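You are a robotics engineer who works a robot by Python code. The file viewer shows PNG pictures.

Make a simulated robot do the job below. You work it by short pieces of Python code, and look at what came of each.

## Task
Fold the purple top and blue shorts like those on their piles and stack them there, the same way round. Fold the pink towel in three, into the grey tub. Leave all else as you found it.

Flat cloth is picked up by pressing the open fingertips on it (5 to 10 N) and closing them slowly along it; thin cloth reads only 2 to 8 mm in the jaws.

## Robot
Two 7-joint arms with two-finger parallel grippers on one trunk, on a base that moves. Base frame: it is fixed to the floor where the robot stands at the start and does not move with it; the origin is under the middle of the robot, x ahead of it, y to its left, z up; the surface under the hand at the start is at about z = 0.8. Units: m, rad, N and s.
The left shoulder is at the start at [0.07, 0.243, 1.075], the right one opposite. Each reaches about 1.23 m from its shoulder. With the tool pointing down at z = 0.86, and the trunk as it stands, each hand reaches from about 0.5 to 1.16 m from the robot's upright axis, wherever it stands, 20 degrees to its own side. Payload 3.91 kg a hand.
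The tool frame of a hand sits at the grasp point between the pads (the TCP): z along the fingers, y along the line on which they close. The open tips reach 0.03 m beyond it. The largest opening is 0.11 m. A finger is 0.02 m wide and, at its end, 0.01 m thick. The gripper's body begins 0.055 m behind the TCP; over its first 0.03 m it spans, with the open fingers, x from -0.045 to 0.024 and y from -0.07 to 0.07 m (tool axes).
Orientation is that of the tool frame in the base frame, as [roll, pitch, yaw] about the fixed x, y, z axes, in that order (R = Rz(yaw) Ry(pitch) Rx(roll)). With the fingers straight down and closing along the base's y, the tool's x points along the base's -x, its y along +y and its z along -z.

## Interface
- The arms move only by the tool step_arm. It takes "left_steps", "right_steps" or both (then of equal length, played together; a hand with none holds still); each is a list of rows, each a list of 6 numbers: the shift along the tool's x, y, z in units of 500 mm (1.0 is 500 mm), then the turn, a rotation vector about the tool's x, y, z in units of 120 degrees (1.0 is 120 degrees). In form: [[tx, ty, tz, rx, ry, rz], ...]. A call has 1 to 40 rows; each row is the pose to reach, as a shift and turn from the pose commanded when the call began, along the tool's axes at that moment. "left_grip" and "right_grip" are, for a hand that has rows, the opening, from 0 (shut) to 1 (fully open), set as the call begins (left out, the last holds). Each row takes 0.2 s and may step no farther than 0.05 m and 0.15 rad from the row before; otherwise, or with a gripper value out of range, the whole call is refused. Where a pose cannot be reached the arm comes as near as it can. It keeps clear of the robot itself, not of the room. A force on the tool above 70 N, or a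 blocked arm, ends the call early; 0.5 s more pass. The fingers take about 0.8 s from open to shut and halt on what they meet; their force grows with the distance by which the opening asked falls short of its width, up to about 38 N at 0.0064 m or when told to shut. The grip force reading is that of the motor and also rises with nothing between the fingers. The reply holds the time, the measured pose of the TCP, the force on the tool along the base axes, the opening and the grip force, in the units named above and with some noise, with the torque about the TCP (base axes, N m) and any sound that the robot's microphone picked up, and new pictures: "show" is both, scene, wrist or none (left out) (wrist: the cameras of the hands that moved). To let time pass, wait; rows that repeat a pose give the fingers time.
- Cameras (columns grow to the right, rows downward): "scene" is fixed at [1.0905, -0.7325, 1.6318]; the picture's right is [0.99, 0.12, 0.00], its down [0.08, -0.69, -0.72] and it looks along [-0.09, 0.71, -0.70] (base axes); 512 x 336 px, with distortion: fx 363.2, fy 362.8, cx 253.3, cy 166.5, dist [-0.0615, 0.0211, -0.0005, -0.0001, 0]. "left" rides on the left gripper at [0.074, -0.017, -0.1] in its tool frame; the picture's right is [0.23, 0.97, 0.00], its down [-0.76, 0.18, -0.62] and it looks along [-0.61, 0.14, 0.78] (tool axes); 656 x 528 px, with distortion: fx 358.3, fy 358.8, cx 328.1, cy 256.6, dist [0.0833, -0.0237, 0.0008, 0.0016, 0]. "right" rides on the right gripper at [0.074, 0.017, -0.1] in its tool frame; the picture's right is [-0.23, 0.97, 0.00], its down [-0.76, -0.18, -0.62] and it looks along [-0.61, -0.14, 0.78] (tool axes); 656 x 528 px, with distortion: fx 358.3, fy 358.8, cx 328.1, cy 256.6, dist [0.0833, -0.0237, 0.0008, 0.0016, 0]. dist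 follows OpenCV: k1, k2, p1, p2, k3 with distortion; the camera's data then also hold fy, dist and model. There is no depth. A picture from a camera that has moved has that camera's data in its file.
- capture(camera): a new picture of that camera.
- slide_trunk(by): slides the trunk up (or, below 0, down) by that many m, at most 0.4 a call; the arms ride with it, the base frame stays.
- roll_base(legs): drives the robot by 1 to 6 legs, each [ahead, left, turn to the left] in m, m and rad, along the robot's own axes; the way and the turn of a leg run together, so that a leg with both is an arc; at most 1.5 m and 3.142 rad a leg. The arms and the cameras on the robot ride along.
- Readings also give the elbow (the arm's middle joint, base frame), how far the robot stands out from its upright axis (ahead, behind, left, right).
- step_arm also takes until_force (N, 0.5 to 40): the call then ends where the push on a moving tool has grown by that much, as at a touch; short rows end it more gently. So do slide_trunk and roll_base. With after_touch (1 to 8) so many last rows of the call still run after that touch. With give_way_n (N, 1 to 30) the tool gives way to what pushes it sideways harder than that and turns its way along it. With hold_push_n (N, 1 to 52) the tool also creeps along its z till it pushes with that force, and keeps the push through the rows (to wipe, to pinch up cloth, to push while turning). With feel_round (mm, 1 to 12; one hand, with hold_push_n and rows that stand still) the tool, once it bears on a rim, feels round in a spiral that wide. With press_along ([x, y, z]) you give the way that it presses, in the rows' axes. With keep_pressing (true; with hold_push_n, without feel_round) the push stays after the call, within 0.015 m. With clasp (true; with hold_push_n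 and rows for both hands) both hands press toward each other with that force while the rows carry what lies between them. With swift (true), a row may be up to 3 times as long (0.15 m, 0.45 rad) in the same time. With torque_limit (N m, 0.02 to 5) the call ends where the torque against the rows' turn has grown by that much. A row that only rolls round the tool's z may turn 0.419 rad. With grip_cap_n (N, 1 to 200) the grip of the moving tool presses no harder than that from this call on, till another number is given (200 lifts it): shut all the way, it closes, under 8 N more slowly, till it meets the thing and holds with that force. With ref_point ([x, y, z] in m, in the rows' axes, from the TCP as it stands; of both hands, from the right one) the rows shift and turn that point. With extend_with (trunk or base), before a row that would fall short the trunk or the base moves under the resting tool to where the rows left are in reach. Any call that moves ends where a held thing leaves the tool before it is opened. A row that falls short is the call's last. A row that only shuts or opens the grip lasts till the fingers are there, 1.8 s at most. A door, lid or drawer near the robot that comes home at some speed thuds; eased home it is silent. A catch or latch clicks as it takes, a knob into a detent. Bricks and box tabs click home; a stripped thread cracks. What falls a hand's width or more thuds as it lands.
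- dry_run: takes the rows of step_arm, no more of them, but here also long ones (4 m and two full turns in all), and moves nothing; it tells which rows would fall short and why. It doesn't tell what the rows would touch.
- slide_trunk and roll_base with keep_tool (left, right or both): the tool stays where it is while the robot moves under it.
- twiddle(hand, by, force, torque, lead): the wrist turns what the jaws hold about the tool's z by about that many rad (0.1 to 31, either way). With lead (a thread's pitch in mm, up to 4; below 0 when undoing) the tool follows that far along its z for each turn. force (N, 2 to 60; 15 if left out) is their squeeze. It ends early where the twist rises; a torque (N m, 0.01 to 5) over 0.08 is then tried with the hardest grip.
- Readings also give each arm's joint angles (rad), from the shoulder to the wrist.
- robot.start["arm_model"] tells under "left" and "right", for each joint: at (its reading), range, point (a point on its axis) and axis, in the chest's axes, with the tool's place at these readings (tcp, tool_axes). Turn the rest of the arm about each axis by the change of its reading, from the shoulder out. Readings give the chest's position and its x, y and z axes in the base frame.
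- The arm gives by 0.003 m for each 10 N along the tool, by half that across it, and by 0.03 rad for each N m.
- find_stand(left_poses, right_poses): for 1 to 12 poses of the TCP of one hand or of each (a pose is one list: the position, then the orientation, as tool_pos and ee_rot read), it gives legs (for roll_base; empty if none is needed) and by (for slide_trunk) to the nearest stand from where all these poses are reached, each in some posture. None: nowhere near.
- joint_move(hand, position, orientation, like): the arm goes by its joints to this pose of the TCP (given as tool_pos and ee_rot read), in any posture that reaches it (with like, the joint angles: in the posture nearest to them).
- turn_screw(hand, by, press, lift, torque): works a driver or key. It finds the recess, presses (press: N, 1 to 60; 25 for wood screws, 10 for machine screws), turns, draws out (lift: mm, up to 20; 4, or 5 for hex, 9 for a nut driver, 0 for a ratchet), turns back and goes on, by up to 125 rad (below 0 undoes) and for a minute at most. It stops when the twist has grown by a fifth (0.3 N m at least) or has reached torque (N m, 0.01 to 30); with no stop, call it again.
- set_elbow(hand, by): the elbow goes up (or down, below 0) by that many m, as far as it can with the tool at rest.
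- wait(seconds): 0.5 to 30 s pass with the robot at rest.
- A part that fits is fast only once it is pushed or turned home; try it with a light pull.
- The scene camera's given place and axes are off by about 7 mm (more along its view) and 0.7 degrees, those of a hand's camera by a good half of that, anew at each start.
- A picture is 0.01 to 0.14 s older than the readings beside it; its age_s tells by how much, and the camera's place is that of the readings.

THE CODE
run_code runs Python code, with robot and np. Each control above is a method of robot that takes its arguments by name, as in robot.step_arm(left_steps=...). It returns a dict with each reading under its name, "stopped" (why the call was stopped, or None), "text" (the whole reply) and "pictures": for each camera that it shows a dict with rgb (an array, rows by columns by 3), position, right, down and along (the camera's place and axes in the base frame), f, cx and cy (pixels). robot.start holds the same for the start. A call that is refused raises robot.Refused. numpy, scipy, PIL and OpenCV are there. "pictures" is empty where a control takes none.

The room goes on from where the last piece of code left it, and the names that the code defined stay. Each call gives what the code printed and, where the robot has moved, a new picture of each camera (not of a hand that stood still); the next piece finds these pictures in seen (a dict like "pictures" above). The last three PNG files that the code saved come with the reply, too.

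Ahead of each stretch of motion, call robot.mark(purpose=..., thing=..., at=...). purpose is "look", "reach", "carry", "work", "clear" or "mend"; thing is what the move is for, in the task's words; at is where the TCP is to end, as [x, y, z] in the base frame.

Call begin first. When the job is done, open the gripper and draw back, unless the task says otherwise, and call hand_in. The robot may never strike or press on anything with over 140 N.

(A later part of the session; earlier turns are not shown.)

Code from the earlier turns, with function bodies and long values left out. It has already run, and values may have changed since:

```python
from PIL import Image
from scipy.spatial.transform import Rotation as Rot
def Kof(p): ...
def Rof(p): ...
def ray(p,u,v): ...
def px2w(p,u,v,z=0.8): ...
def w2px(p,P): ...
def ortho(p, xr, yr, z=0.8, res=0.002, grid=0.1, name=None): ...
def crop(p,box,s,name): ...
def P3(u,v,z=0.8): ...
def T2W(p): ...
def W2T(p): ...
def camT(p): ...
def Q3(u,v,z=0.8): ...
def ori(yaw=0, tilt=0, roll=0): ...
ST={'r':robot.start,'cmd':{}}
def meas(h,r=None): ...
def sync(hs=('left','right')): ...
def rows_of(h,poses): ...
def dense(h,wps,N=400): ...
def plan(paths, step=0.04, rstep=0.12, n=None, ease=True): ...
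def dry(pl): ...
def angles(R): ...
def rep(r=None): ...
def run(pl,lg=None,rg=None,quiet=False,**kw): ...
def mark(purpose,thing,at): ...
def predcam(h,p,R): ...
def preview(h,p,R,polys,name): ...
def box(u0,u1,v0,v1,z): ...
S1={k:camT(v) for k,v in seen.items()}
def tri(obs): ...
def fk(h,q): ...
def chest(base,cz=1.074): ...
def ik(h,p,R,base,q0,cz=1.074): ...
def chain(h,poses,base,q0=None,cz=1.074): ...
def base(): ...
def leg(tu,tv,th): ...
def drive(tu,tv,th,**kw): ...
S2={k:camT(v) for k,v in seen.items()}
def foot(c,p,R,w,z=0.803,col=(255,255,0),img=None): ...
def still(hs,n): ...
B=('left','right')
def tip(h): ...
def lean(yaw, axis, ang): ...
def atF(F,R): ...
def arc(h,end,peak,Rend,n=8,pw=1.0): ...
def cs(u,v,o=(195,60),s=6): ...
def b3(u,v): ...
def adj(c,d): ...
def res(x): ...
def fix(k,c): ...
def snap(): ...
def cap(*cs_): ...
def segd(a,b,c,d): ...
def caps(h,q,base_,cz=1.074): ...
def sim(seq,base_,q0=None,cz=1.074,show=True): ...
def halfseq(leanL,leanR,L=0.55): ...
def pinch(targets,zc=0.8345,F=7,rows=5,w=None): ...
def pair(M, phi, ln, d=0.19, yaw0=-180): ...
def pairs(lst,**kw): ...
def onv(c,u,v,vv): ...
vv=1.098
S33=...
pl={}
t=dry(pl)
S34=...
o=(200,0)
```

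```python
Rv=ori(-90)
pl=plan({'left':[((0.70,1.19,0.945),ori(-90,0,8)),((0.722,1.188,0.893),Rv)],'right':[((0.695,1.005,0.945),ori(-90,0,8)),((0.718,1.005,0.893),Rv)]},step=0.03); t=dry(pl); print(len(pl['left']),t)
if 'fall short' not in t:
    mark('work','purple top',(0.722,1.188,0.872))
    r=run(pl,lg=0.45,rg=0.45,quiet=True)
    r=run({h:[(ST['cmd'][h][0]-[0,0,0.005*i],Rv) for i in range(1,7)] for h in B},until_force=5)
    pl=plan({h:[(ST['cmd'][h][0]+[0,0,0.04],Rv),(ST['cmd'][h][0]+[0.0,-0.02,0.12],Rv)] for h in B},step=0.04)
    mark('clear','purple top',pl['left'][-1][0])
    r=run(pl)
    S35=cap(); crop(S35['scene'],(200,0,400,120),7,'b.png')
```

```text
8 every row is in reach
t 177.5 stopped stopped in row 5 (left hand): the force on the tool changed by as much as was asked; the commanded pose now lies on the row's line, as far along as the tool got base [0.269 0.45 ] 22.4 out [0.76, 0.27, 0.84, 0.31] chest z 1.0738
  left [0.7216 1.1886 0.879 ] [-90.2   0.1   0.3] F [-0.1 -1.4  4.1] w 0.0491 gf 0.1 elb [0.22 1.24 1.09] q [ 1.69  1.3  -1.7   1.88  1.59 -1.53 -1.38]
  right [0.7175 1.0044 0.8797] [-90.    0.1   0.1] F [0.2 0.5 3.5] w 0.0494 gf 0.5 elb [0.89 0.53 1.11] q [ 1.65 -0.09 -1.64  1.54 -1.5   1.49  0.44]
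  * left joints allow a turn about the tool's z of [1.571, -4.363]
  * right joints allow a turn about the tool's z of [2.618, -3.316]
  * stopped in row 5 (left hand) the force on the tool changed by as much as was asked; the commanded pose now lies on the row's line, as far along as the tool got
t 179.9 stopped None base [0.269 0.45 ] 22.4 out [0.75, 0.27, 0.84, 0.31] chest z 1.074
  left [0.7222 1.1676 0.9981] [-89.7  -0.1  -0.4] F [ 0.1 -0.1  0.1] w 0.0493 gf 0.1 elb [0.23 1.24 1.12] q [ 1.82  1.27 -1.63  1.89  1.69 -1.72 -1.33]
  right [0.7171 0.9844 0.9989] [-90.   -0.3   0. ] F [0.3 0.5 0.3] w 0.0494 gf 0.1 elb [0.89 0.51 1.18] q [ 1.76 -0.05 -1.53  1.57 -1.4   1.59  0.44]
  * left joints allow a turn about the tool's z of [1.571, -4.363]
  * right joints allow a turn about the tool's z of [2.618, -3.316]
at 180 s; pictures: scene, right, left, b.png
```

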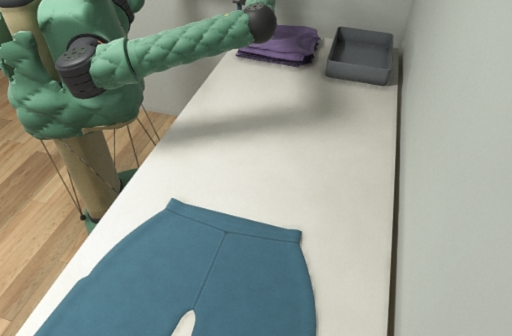

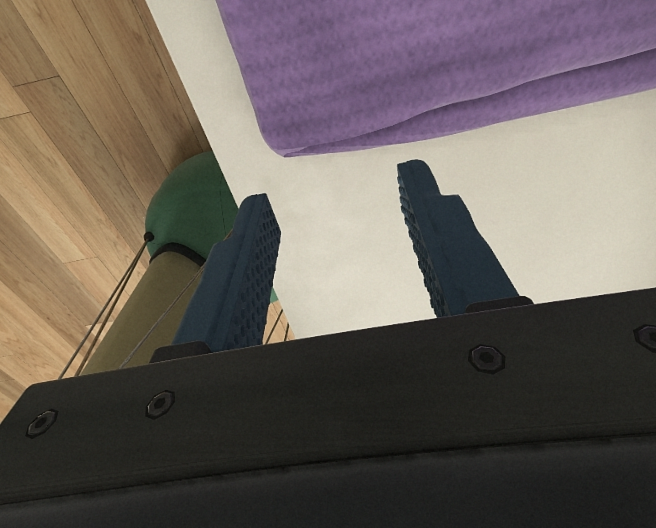

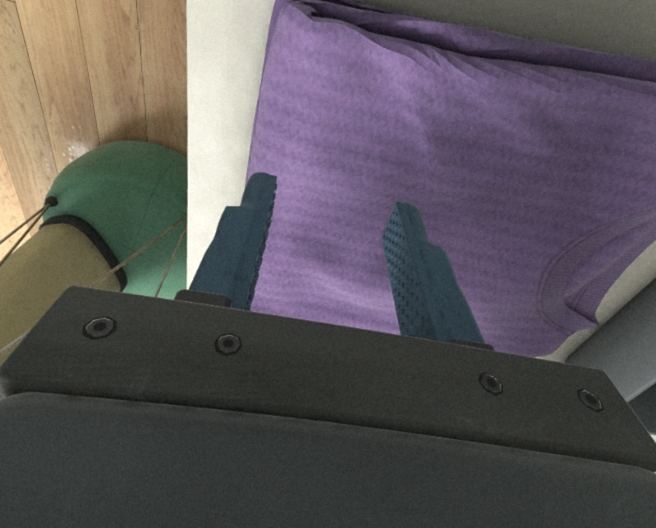

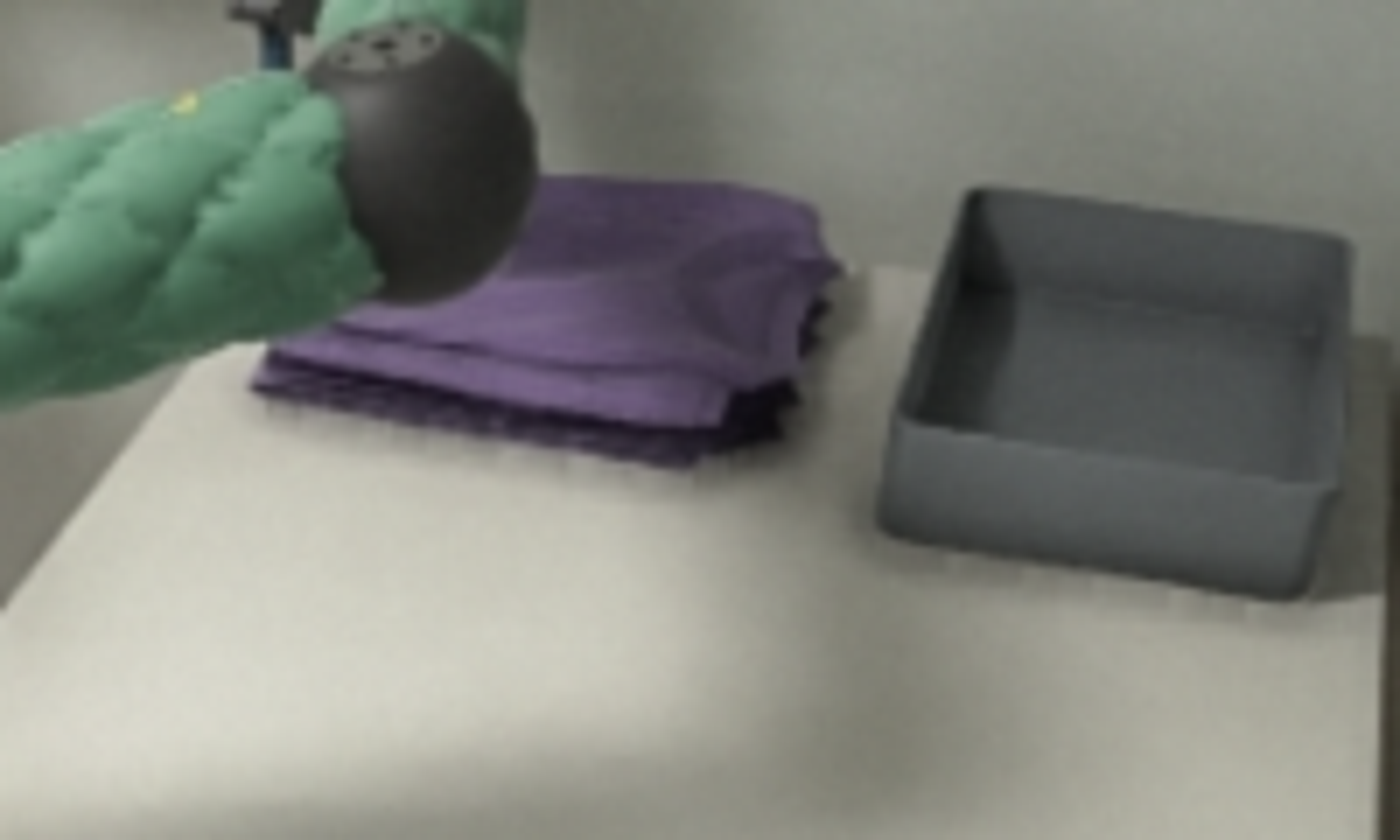

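```python
mark('reach','blue shorts',(0.79,0.058,0.835))
r=drive(0.14,-0.16,0)
S36=cap()
pl=plan({'left':[((0.81,0.15,0.96),ori(-100)),((0.79,0.06,0.90),ori(-90))],'right':[((0.70,-0.22,0.99),ori(-100)),((0.665,-0.38,0.90),ori(-90))]}); t=dry(pl); print(len(pl['left']),t)
if 'fall short' not in t:
    k=10
    r=run(pl,lg=0.38,rg=0.38)
    S37=cap()
```

```text
t 183.4 stopped None base [ 0.137 -0.158] -0.8 out [0.75, 0.27, 0.84, 0.31] chest z 1.0739
  left [0.8349 0.3364 0.9967] [-112.5    0.    -0.4] F [-0.3 -0.1  0.2] w 0.0493 gf 0.1 elb [0.41 0.59 1.12] q [ 1.82  1.27 -1.63  1.89  1.69 -1.72 -1.33]
  right [0.7595 0.1695 0.9977] [-1.128e+02 -0.000e+00 -1.000e-01] F [-0.3  0.2  0.2] w 0.0494 gf 0.2 elb [ 0.73 -0.34  1.18] q [ 1.76 -0.05 -1.53  1.57 -1.39  1.59  0.44]
17 every row is in reach
t 187.8 stopped None base [ 0.137 -0.158] -0.8 out [0.71, 0.27, 0.74, 0.78] chest z 1.0739
  left [0.7898 0.0588 0.9001] [-89.9  -0.3  -0. ] F [ 0.1 -0.2  0.2] w 0.0423 gf 0.0 elb [0.55 0.5  1.12] q [ 1.71  0.95 -1.69  2.12  1.62 -1.52 -0.39]
  right [ 0.6643 -0.3823  0.899 ] [-89.9  -0.3  -0. ] F [0.3 0.2 0.2] w 0.0414 gf 0.0 elb [ 0.49 -0.86  1.08] q [ 1.61  1.07 -1.56  2.39 -1.54  1.58 -0.26]
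  * left joints allow a turn about the tool's z of [2.443, -3.316]
  * right joints allow a turn about the tool's z of [3.142, -2.618]
at 188 s; pictures: scene, right, left
```

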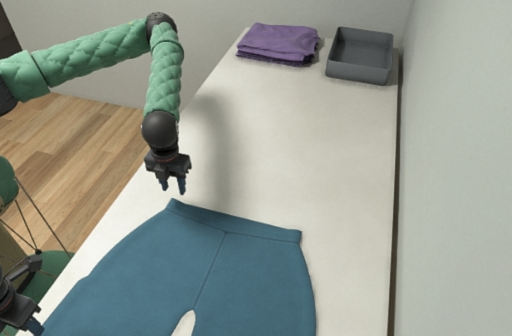

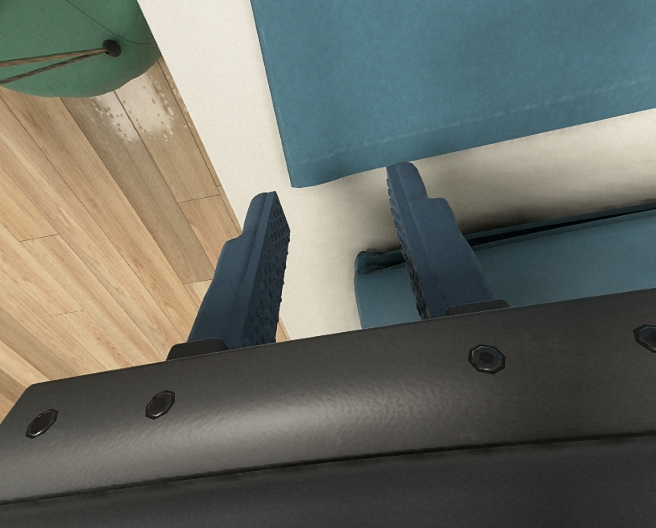

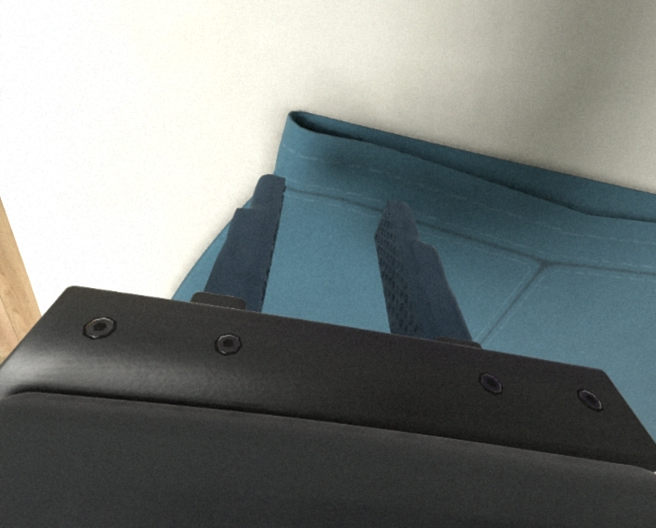

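```python
print([px2w(S37['left'],u,v,0.807).round(4) for u,v in((288,116),(276,170),(303,112))],[px2w(S37['right'],u,v,0.806).round(4) for u,v in((291,186),(270,90),(400,165))])
print(tri([(S37['right'],293,187),(fix('right',S2['right']),131,185)]))
gL=np.array([0.7815,0.055,0.835]); gR=np.array([0.654,-0.383,0.835])
a=foot(S37['left'],gL,ori(-90),0.040,z=0.806); b=foot(S37['right'],gR,ori(-93),0.040,z=0.806)
Image.fromarray(np.vstack([a[60:280,200:480],b[60:280,200:480]])).resize((840,1320),Image.BICUBIC).save('a.png')
```

```text
[array([0.7646, 0.0705, 0.807 ]), array([0.7627, 0.039 , 0.807 ]), array([0.772 , 0.0743, 0.807 ])] [array([ 0.6356, -0.4007,  0.806 ]), array([ 0.6407, -0.3485,  0.806 ]), array([ 0.6996, -0.4024,  0.806 ])]
(array([ 0.63544439, -0.40348504,  0.80515715]), [0.0015, 0.0015])
at 188 s; pictures: a.png
```

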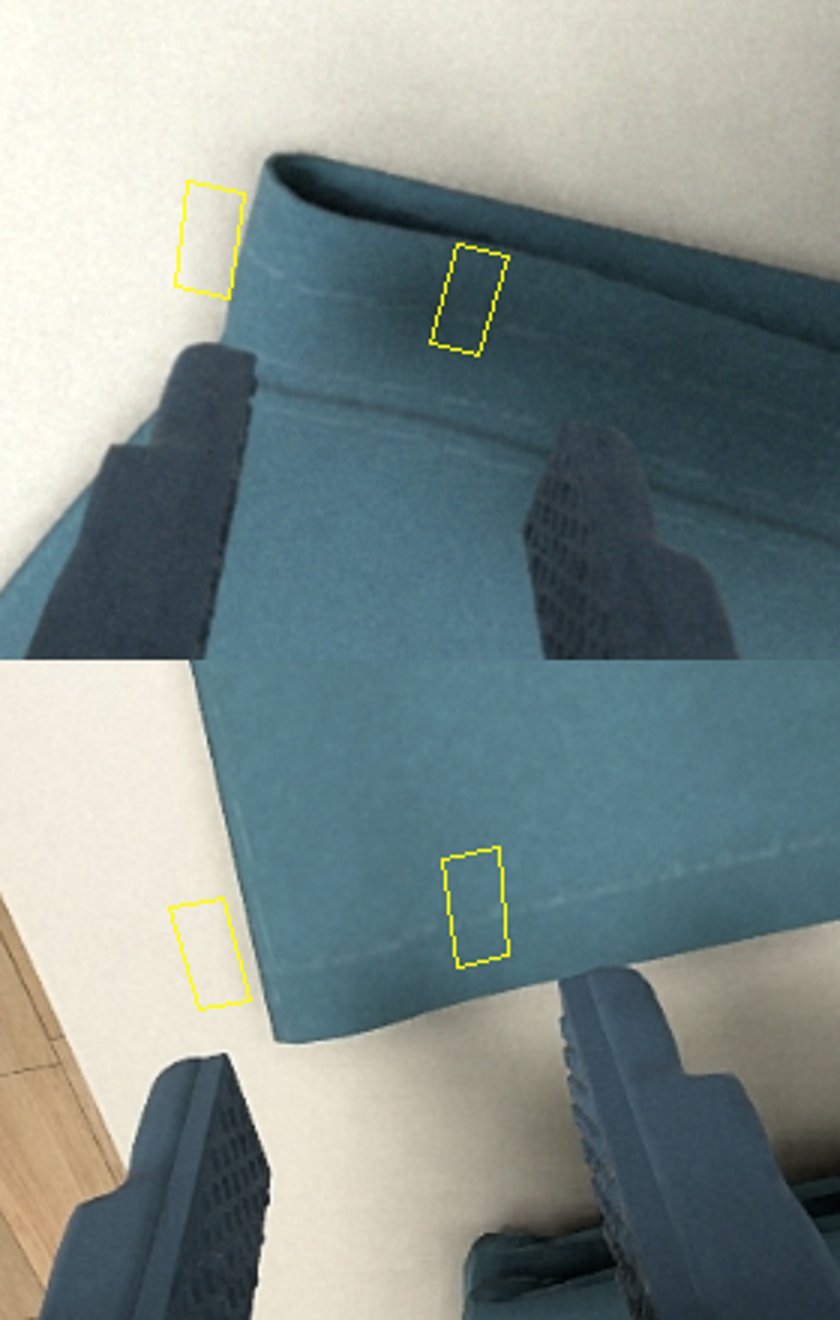

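```python
RL_=ori(-90,0,7); RR_=ori(-94,0,6.5)
pL=atF((0.7815,0.052,0.805),RL_)[0]; pR=atF((0.654,-0.383,0.805),RR_)[0]
r=pinch({'left':(pL,RL_),'right':(pR,RR_)},zc=0.836,F=6,w=0.365,rows=4)
S38=cap()
```

```text
{'left': (array([0.7775, 0.0515, 0.8341]), [-0.6, 1.3, 6.4]), 'right': (array([ 0.6505, -0.3846,  0.8331]), [-1.5, -2.2, 7.2])}
t 193.4 stopped None base [ 0.137 -0.158] -0.8 out [0.69, 0.27, 0.75, 0.78] chest z 1.074
  left [0.778  0.0514 0.8332] [-90.1  -0.3   7.1] F [ 0.7 -0.4  6.4] w 0.0029 gf 16.2 elb [0.55 0.51 1.09] q [ 1.63  0.96 -1.74  2.2   1.4  -1.42 -0.31]
  right [ 0.6508 -0.3847  0.8323] [-93.9  -0.3   6.6] F [ 1.  -0.   6.9] w 0.0085 gf 6.5 elb [ 0.48 -0.86  1.06] q [ 1.51  1.1  -1.64  2.46 -1.8   1.5  -0.14]
  * left_mean force [0.43, -0.04, 6.52]
  * right_mean force [0.81, -0.29, 6.92]
  * left joints allow a turn about the tool's z of [2.618, -3.316]
  * right joints allow a turn about the tool's z of [3.142, -2.793]
at 193 s; pictures: scene, right, left
```

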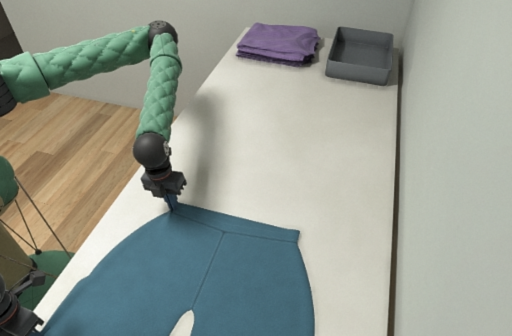

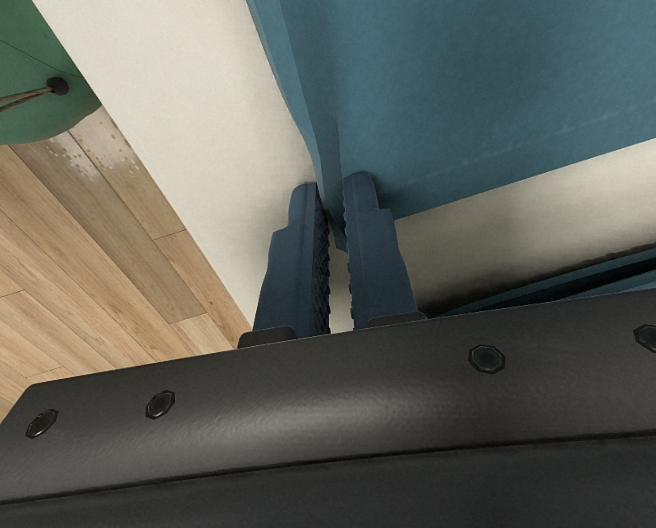

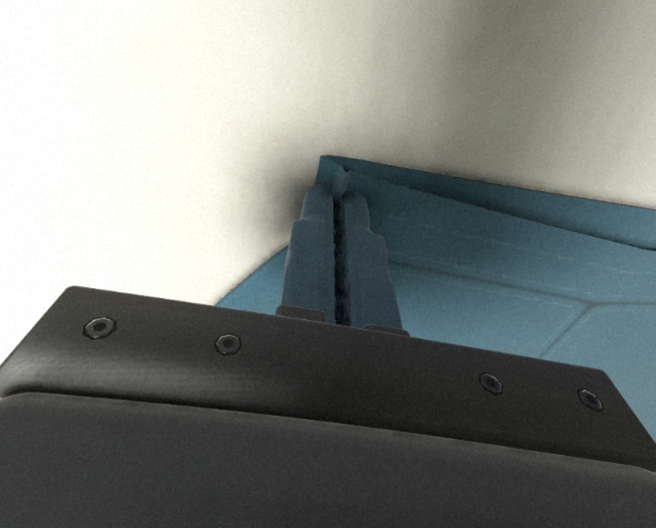

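```python
print('centre',px2w(S38['scene'],224,232,0.805).round(3),px2w(S38['scene'],192,310,0.805).round(3),'far waist',px2w(S38['scene'],300,230.5,0.808).round(3))
pl=plan({'left':[atF((0.790,0.052,0.835),ori(-90,0,7)),atF((0.825,0.052,0.895),ori(-90,0,4)),atF((0.880,0.052,0.94),ori(-90,0,0))],
 'right':[atF((0.668,-0.383,0.86),ori(-94,0,7)),atF((0.75,-0.383,0.99),ori(-92,0,4)),atF((0.882,-0.383,1.075),ori(-90,0,0))]},step=0.035); t=dry(pl); print(len(pl['left']),t)
if 'fall short' not in t:
    mark('work','blue shorts',(1.255,-0.383,0.85))
    r=run(pl,lg=0,rg=0,grip_cap_n=200)
    S39=cap()
```

```text
centre [0.954 0.009 0.805] [ 0.956 -0.221  0.805] far waist [1.153 0.07  0.808]
13 every row is in reach
t 196.5 stopped None base [ 0.137 -0.158] -0.7 out [0.81, 0.27, 0.71, 0.7] chest z 1.0737
  left [0.8803 0.0527 0.9682] [-90.   -0.1   0.1] F [-0.2 -1.   0.1] w 0.0029 gf 16.2 elb [0.59 0.47 1.14] q [ 1.76  0.85 -1.63  1.9   1.7  -1.6  -0.52]
  right [ 0.8823 -0.3821  1.1026] [-90.3   0.3   0.2] F [ 0.2  1.  -0.9] w 0.0025 gf 29.5 elb [ 0.58 -0.77  1.17] q [ 1.81  0.82 -1.45  1.81 -1.35  1.81 -0.55]
  * left joints allow a turn about the tool's z of [2.443, -3.491]
  * right joints allow a turn about the tool's z of [3.665, -2.443]
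at 197 s; pictures: scene, right, left
```

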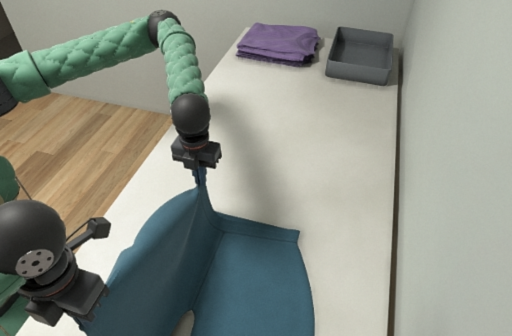

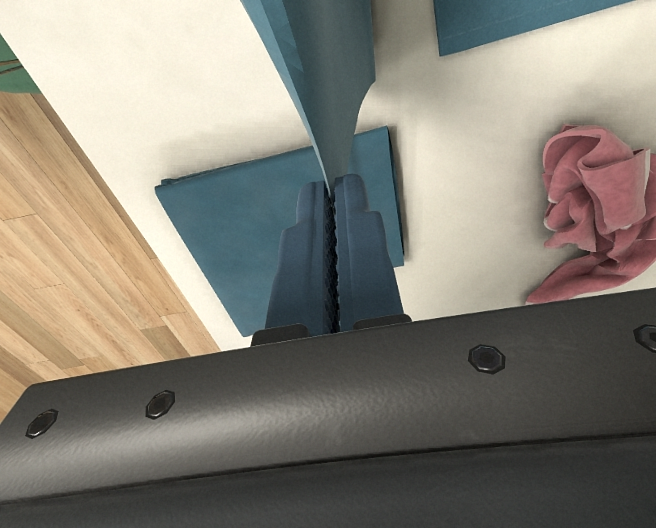

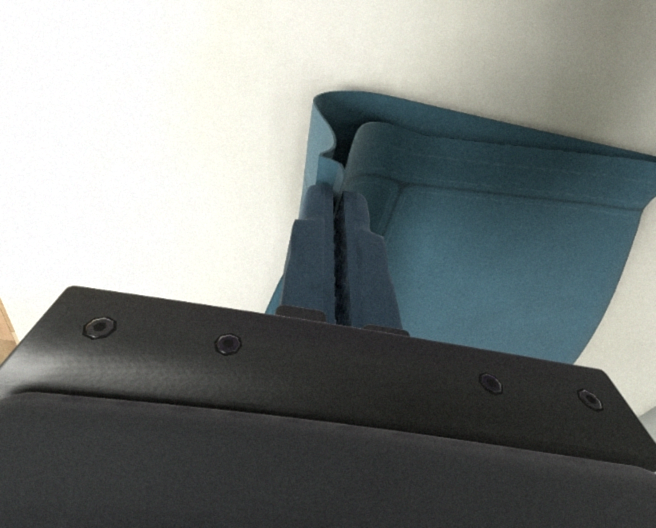

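```python
r=drive(0.278,-0.158,base()[2])
S40=cap()
print('far waist',px2w(S40['scene'],300,230.5,0.808).round(3))
ortho(S40['right'],(0.85,1.45),(-0.9,-0.25),z=0.805,res=0.0007,grid=0.05,name='a.png')
ortho(S40['scene'],(0.75,1.35),(-0.35,0.2),z=0.806,res=0.0007,grid=0.05,name='b.png')
```

```text
t 199.9 stopped None base [ 0.28  -0.154] -0.5 out [0.81, 0.27, 0.71, 0.7] chest z 1.0737
  left [1.0217 0.0522 0.967 ] [-90.    0.1   0.1] F [-0.1 -0.7  0.3] w 0.0029 gf 15.9 elb [0.73 0.47 1.14] q [ 1.76  0.86 -1.63  1.9   1.7  -1.6  -0.52]
  right [ 1.0241 -0.3827  1.1018] [-90.3   0.3   0.2] F [ 0.1  1.2 -0.8] w 0.0025 gf 29.8 elb [ 0.73 -0.77  1.17] q [ 1.81  0.82 -1.45  1.81 -1.35  1.81 -0.55]
far waist [1.153 0.07  0.808]
at 200 s; pictures: scene, right, left, a.png, b.png
```

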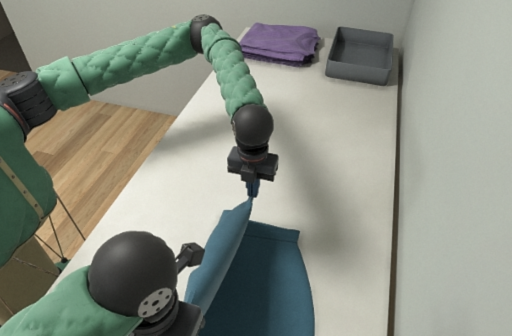

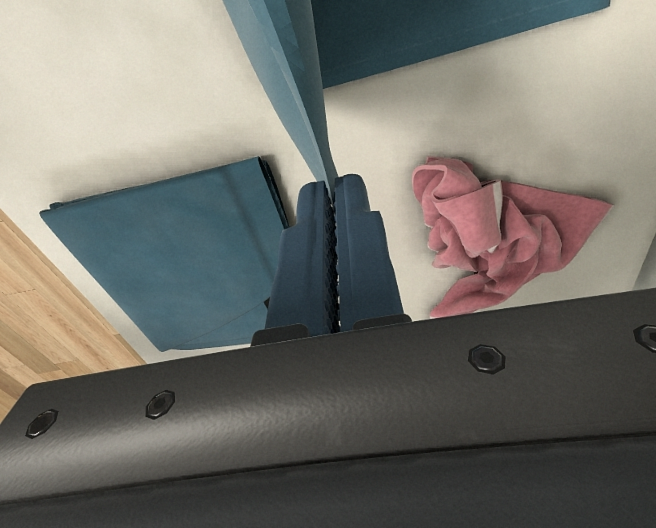

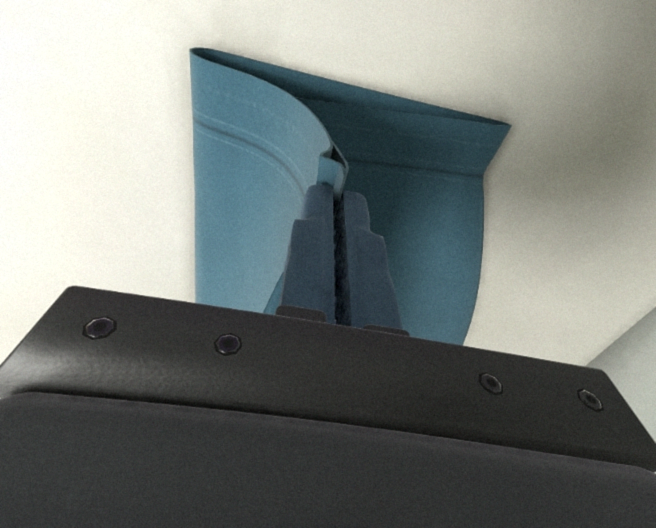

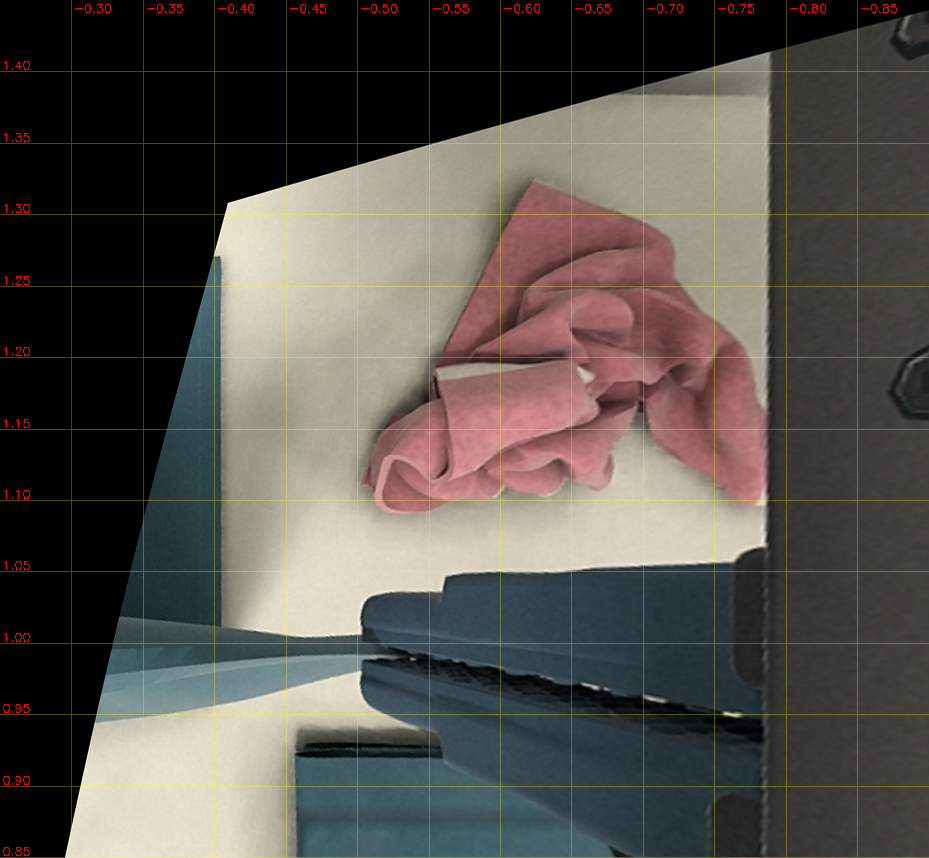

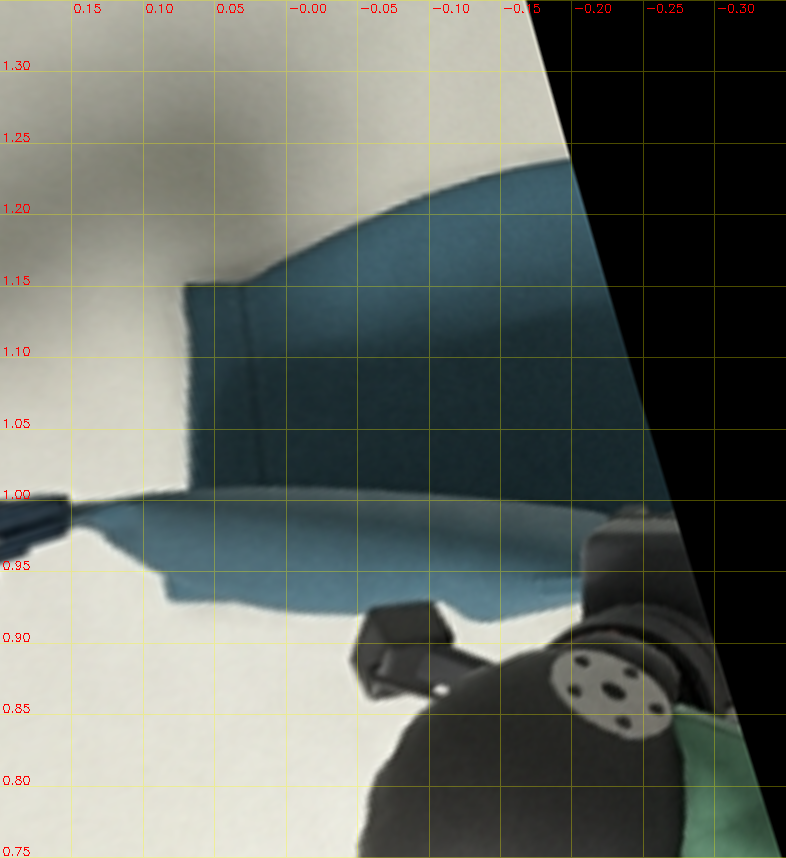

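```python
pl=plan({'left':[atF((1.075,0.052,0.90),ori(-90,0,-14)),atF((1.112,0.051,0.855),ori(-90,0,-26)),atF((1.130,0.050,0.822),ori(-90,0,-35))],
 'right':[atF((1.14,-0.383,1.0),ori(-89,0,-8)),atF((1.222,-0.384,0.895),ori(-87,0,-16)),atF((1.252,-0.385,0.822),ori(-86,0,-21))]},step=0.03); t=dry(pl); print(len(pl['left']),t)
if 'fall short' not in t:
    r=run(pl)
    S41=cap()
    ortho(S41['scene'],(0.85,1.35),(-0.35,0.2),z=0.808,res=0.0007,grid=0.05,name='b.png')
```

```text
14 every row is in reach
t 205.5 stopped None base [ 0.28  -0.154] -0.5 out [1.12, 0.27, 0.58, 0.5] chest z 1.0747
  left [1.1467 0.0501 0.8474] [-89.8  -0.1 -34.8] F [-0.4 -0.3  0.6] w 0.0029 gf 16.2 elb [0.84 0.33 1.09] q [ 1.62  0.54 -1.78  1.22  2.05 -1.88 -0.86]
  right [ 1.2631 -0.3837  0.85  ] [-86.1   0.3 -20.7] F [-0.3  0.6  0.1] w 0.0025 gf 29.6 elb [ 0.86 -0.58  1.06] q [ 1.55  0.4  -1.6   0.89 -1.42  1.85 -1.14]
  * left joints allow a turn about the tool's z of [2.094, -4.189]
  * right joints allow a turn about the tool's z of [4.189, -1.745]
at 205 s; pictures: scene, right, left, b.png
```

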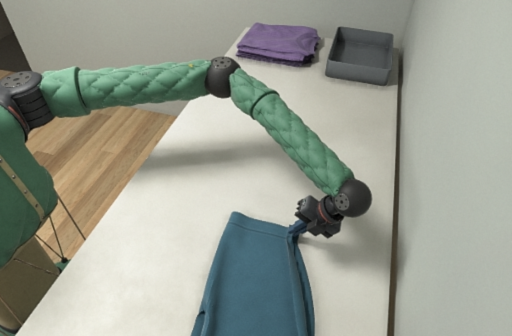

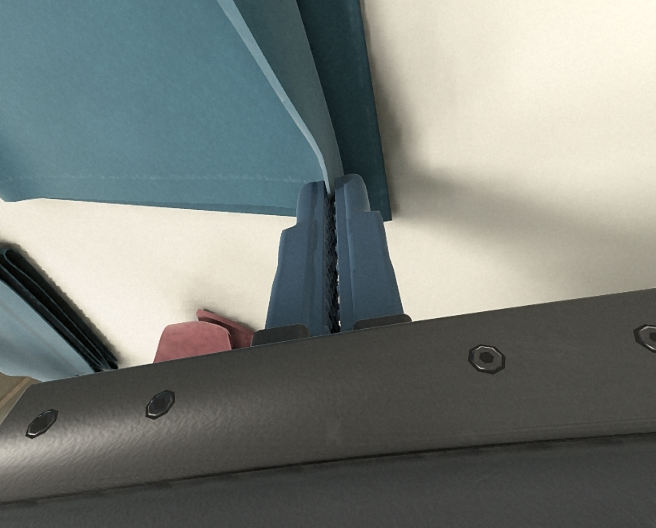

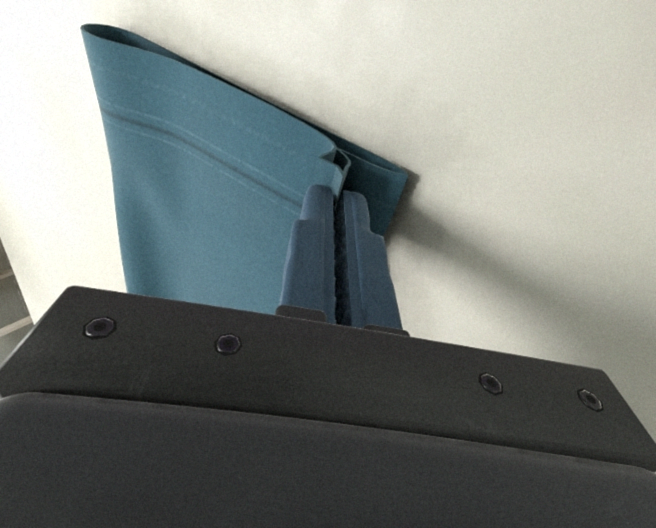

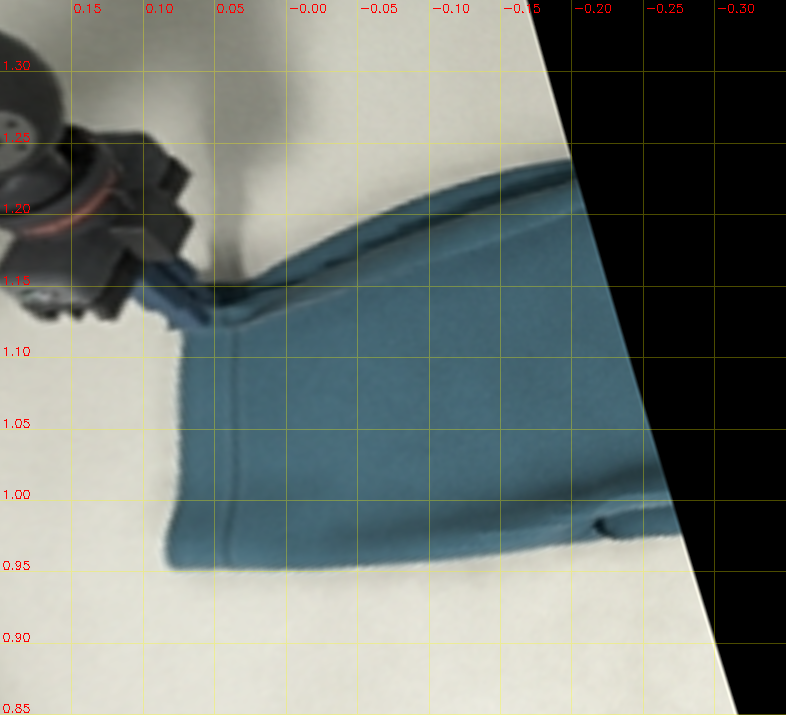

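```python
pl={}
for h in B:
    p,R=ST['cmd'][h]; pl[h]=[]
    for a,z,b in [(0,0.001,0),(0.002,0.002,0),(0.010,0.002,1),(0.022,0.001,3),(0.034,0.001,6),(0.044,0.008,9),(0.046,0.035,13),(0.04,0.065,18)]:
        F=p+0.03*R[:,2]+np.array([a,0,z]); pl[h].append(atF(F,Rot.from_rotvec([0,-np.radians(b),0]).as_matrix()@R))
print(angles(pl['left'][-1][1])); t=dry(pl); print(t)
if 'fall short' not in t:
    mark('clear','blue shorts',pl['right'][-1][0])
    r=run(pl,lg=0.2,rg=0.2)
    S42=cap()
    ortho(S42['scene'],(0.85,1.35),(-0.35,0.2),z=0.808,res=0.0007,grid=0.05,name='b.png')
    ortho(S42['right'],(0.85,1.35),(-0.6,-0.2),z=0.808,res=0.0007,grid=0.05,name='a.png')
```

```text
[-90.   0. -17.]
every row is in reach
t 207.5 stopped None base [ 0.28  -0.154] -0.5 out [1.08, 0.27, 0.6, 0.53] chest z 1.0737
  left [1.1777 0.05   0.9165] [-89.9   0.1 -17.1] F [ 0.7 -0.2 -0.5] w 0.0218 gf 0.1 elb [0.82 0.35 1.14] q [ 1.71  0.58 -1.75  1.3   1.9  -1.72 -0.84]
  right [ 1.2933 -0.3837  0.9173] [-86.4   1.3  -3.1] F [ 0.3 -0.2  0.7] w 0.0225 gf 0.0 elb [ 0.85 -0.61  1.1 ] q [ 1.63  0.46 -1.59  1.01 -1.53  1.65 -1.09]
  * left joints allow a turn about the tool's z of [2.094, -4.014]
  * right joints allow a turn about the tool's z of [4.014, -1.745]
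at 207 s; pictures: scene, right, left, b.png, a.png
```

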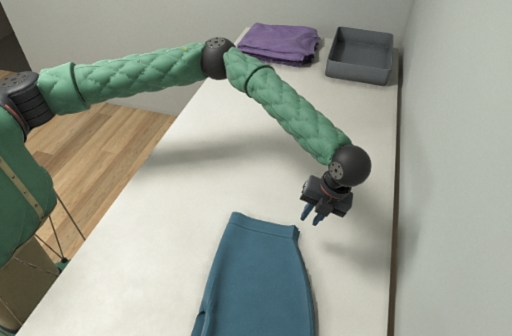

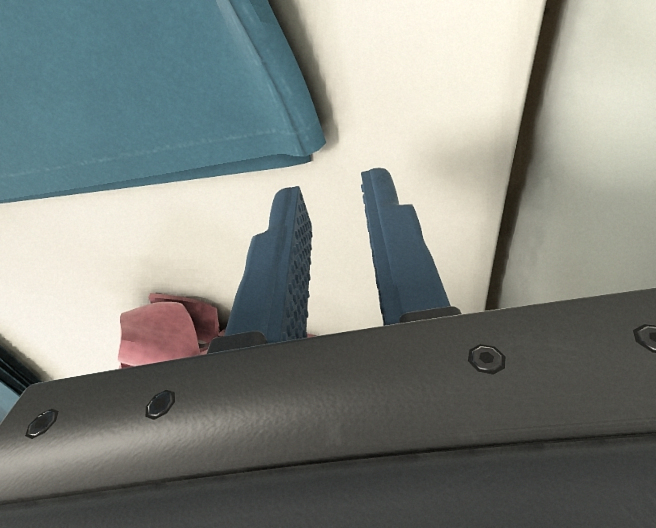

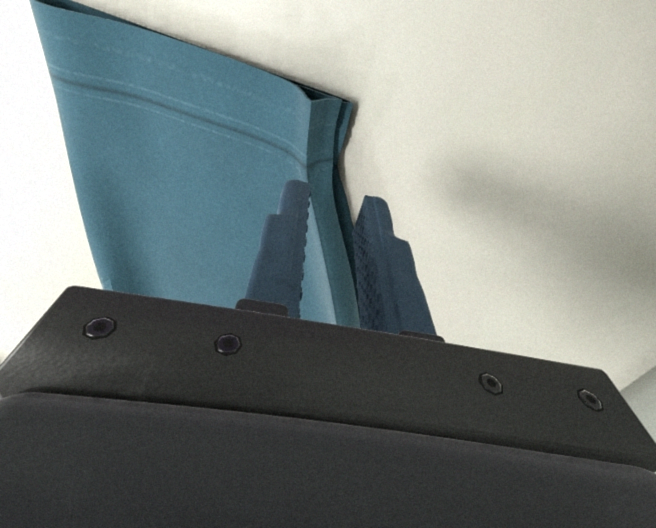

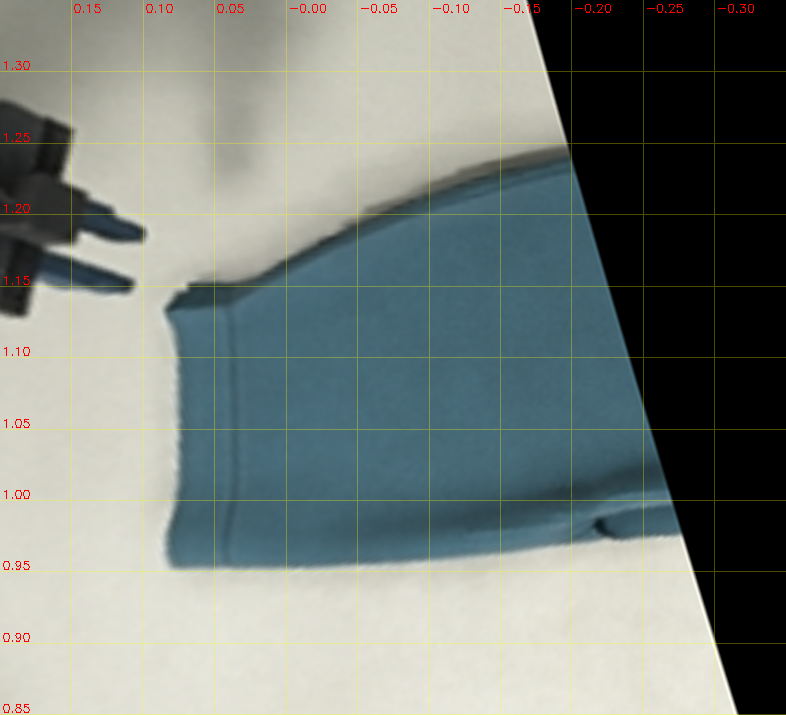

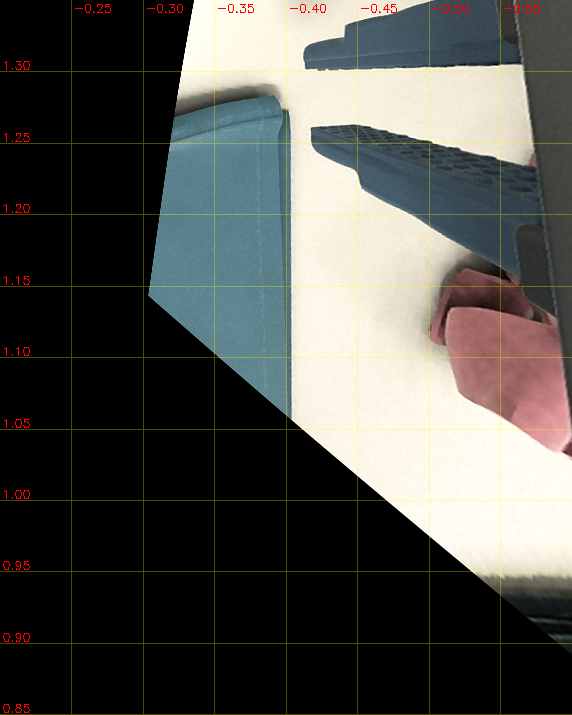

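```python
crop(S40['right'],(20,130,320,370),4,'a.png'); crop(S41['right'],(0,220,160,400),6,'b.png')
a=ortho(fix('right',S1['right']),(0.6,1.0),(-0.8,-0.4),z=0.82,res=0.0006,grid=0.05); b=ortho(S40['right'],(0.6,1.0),(-0.8,-0.4),z=0.82,res=0.0006,grid=0.05)
Image.fromarray(np.hstack([a,b])).save('c.png')
R1=fix('right',S1['right'])
print('waist L',tri([(R1,343.5,310),(S40['right'],257,157),(S39['right'],387,126)]))
print('fold L',tri([(R1,305.5,178.5),(S40['right'],40,213),(S39['right'],155,187)]))
print('notch',tri([(R1,224.5,300),(S40['right'],262,318)]))
print('fold R',tri([(R1,141,203),(S40['right'],160,350)]))
```

```text
waist L (array([ 0.92732686, -0.45132524,  0.82485648]), [0.0032, 0.0019, 0.0019])
fold L (array([ 0.65798986, -0.45684726,  0.82666864]), [0.0005, 0.0018, 0.0021])
notch (array([ 0.85034965, -0.66887845,  0.84266608]), [0.0085, 0.0085])
fold R (array([ 0.6463396 , -0.73190998,  0.81860445]), [0.0042, 0.0042])
at 207 s; pictures: a.png, b.png, c.png
```

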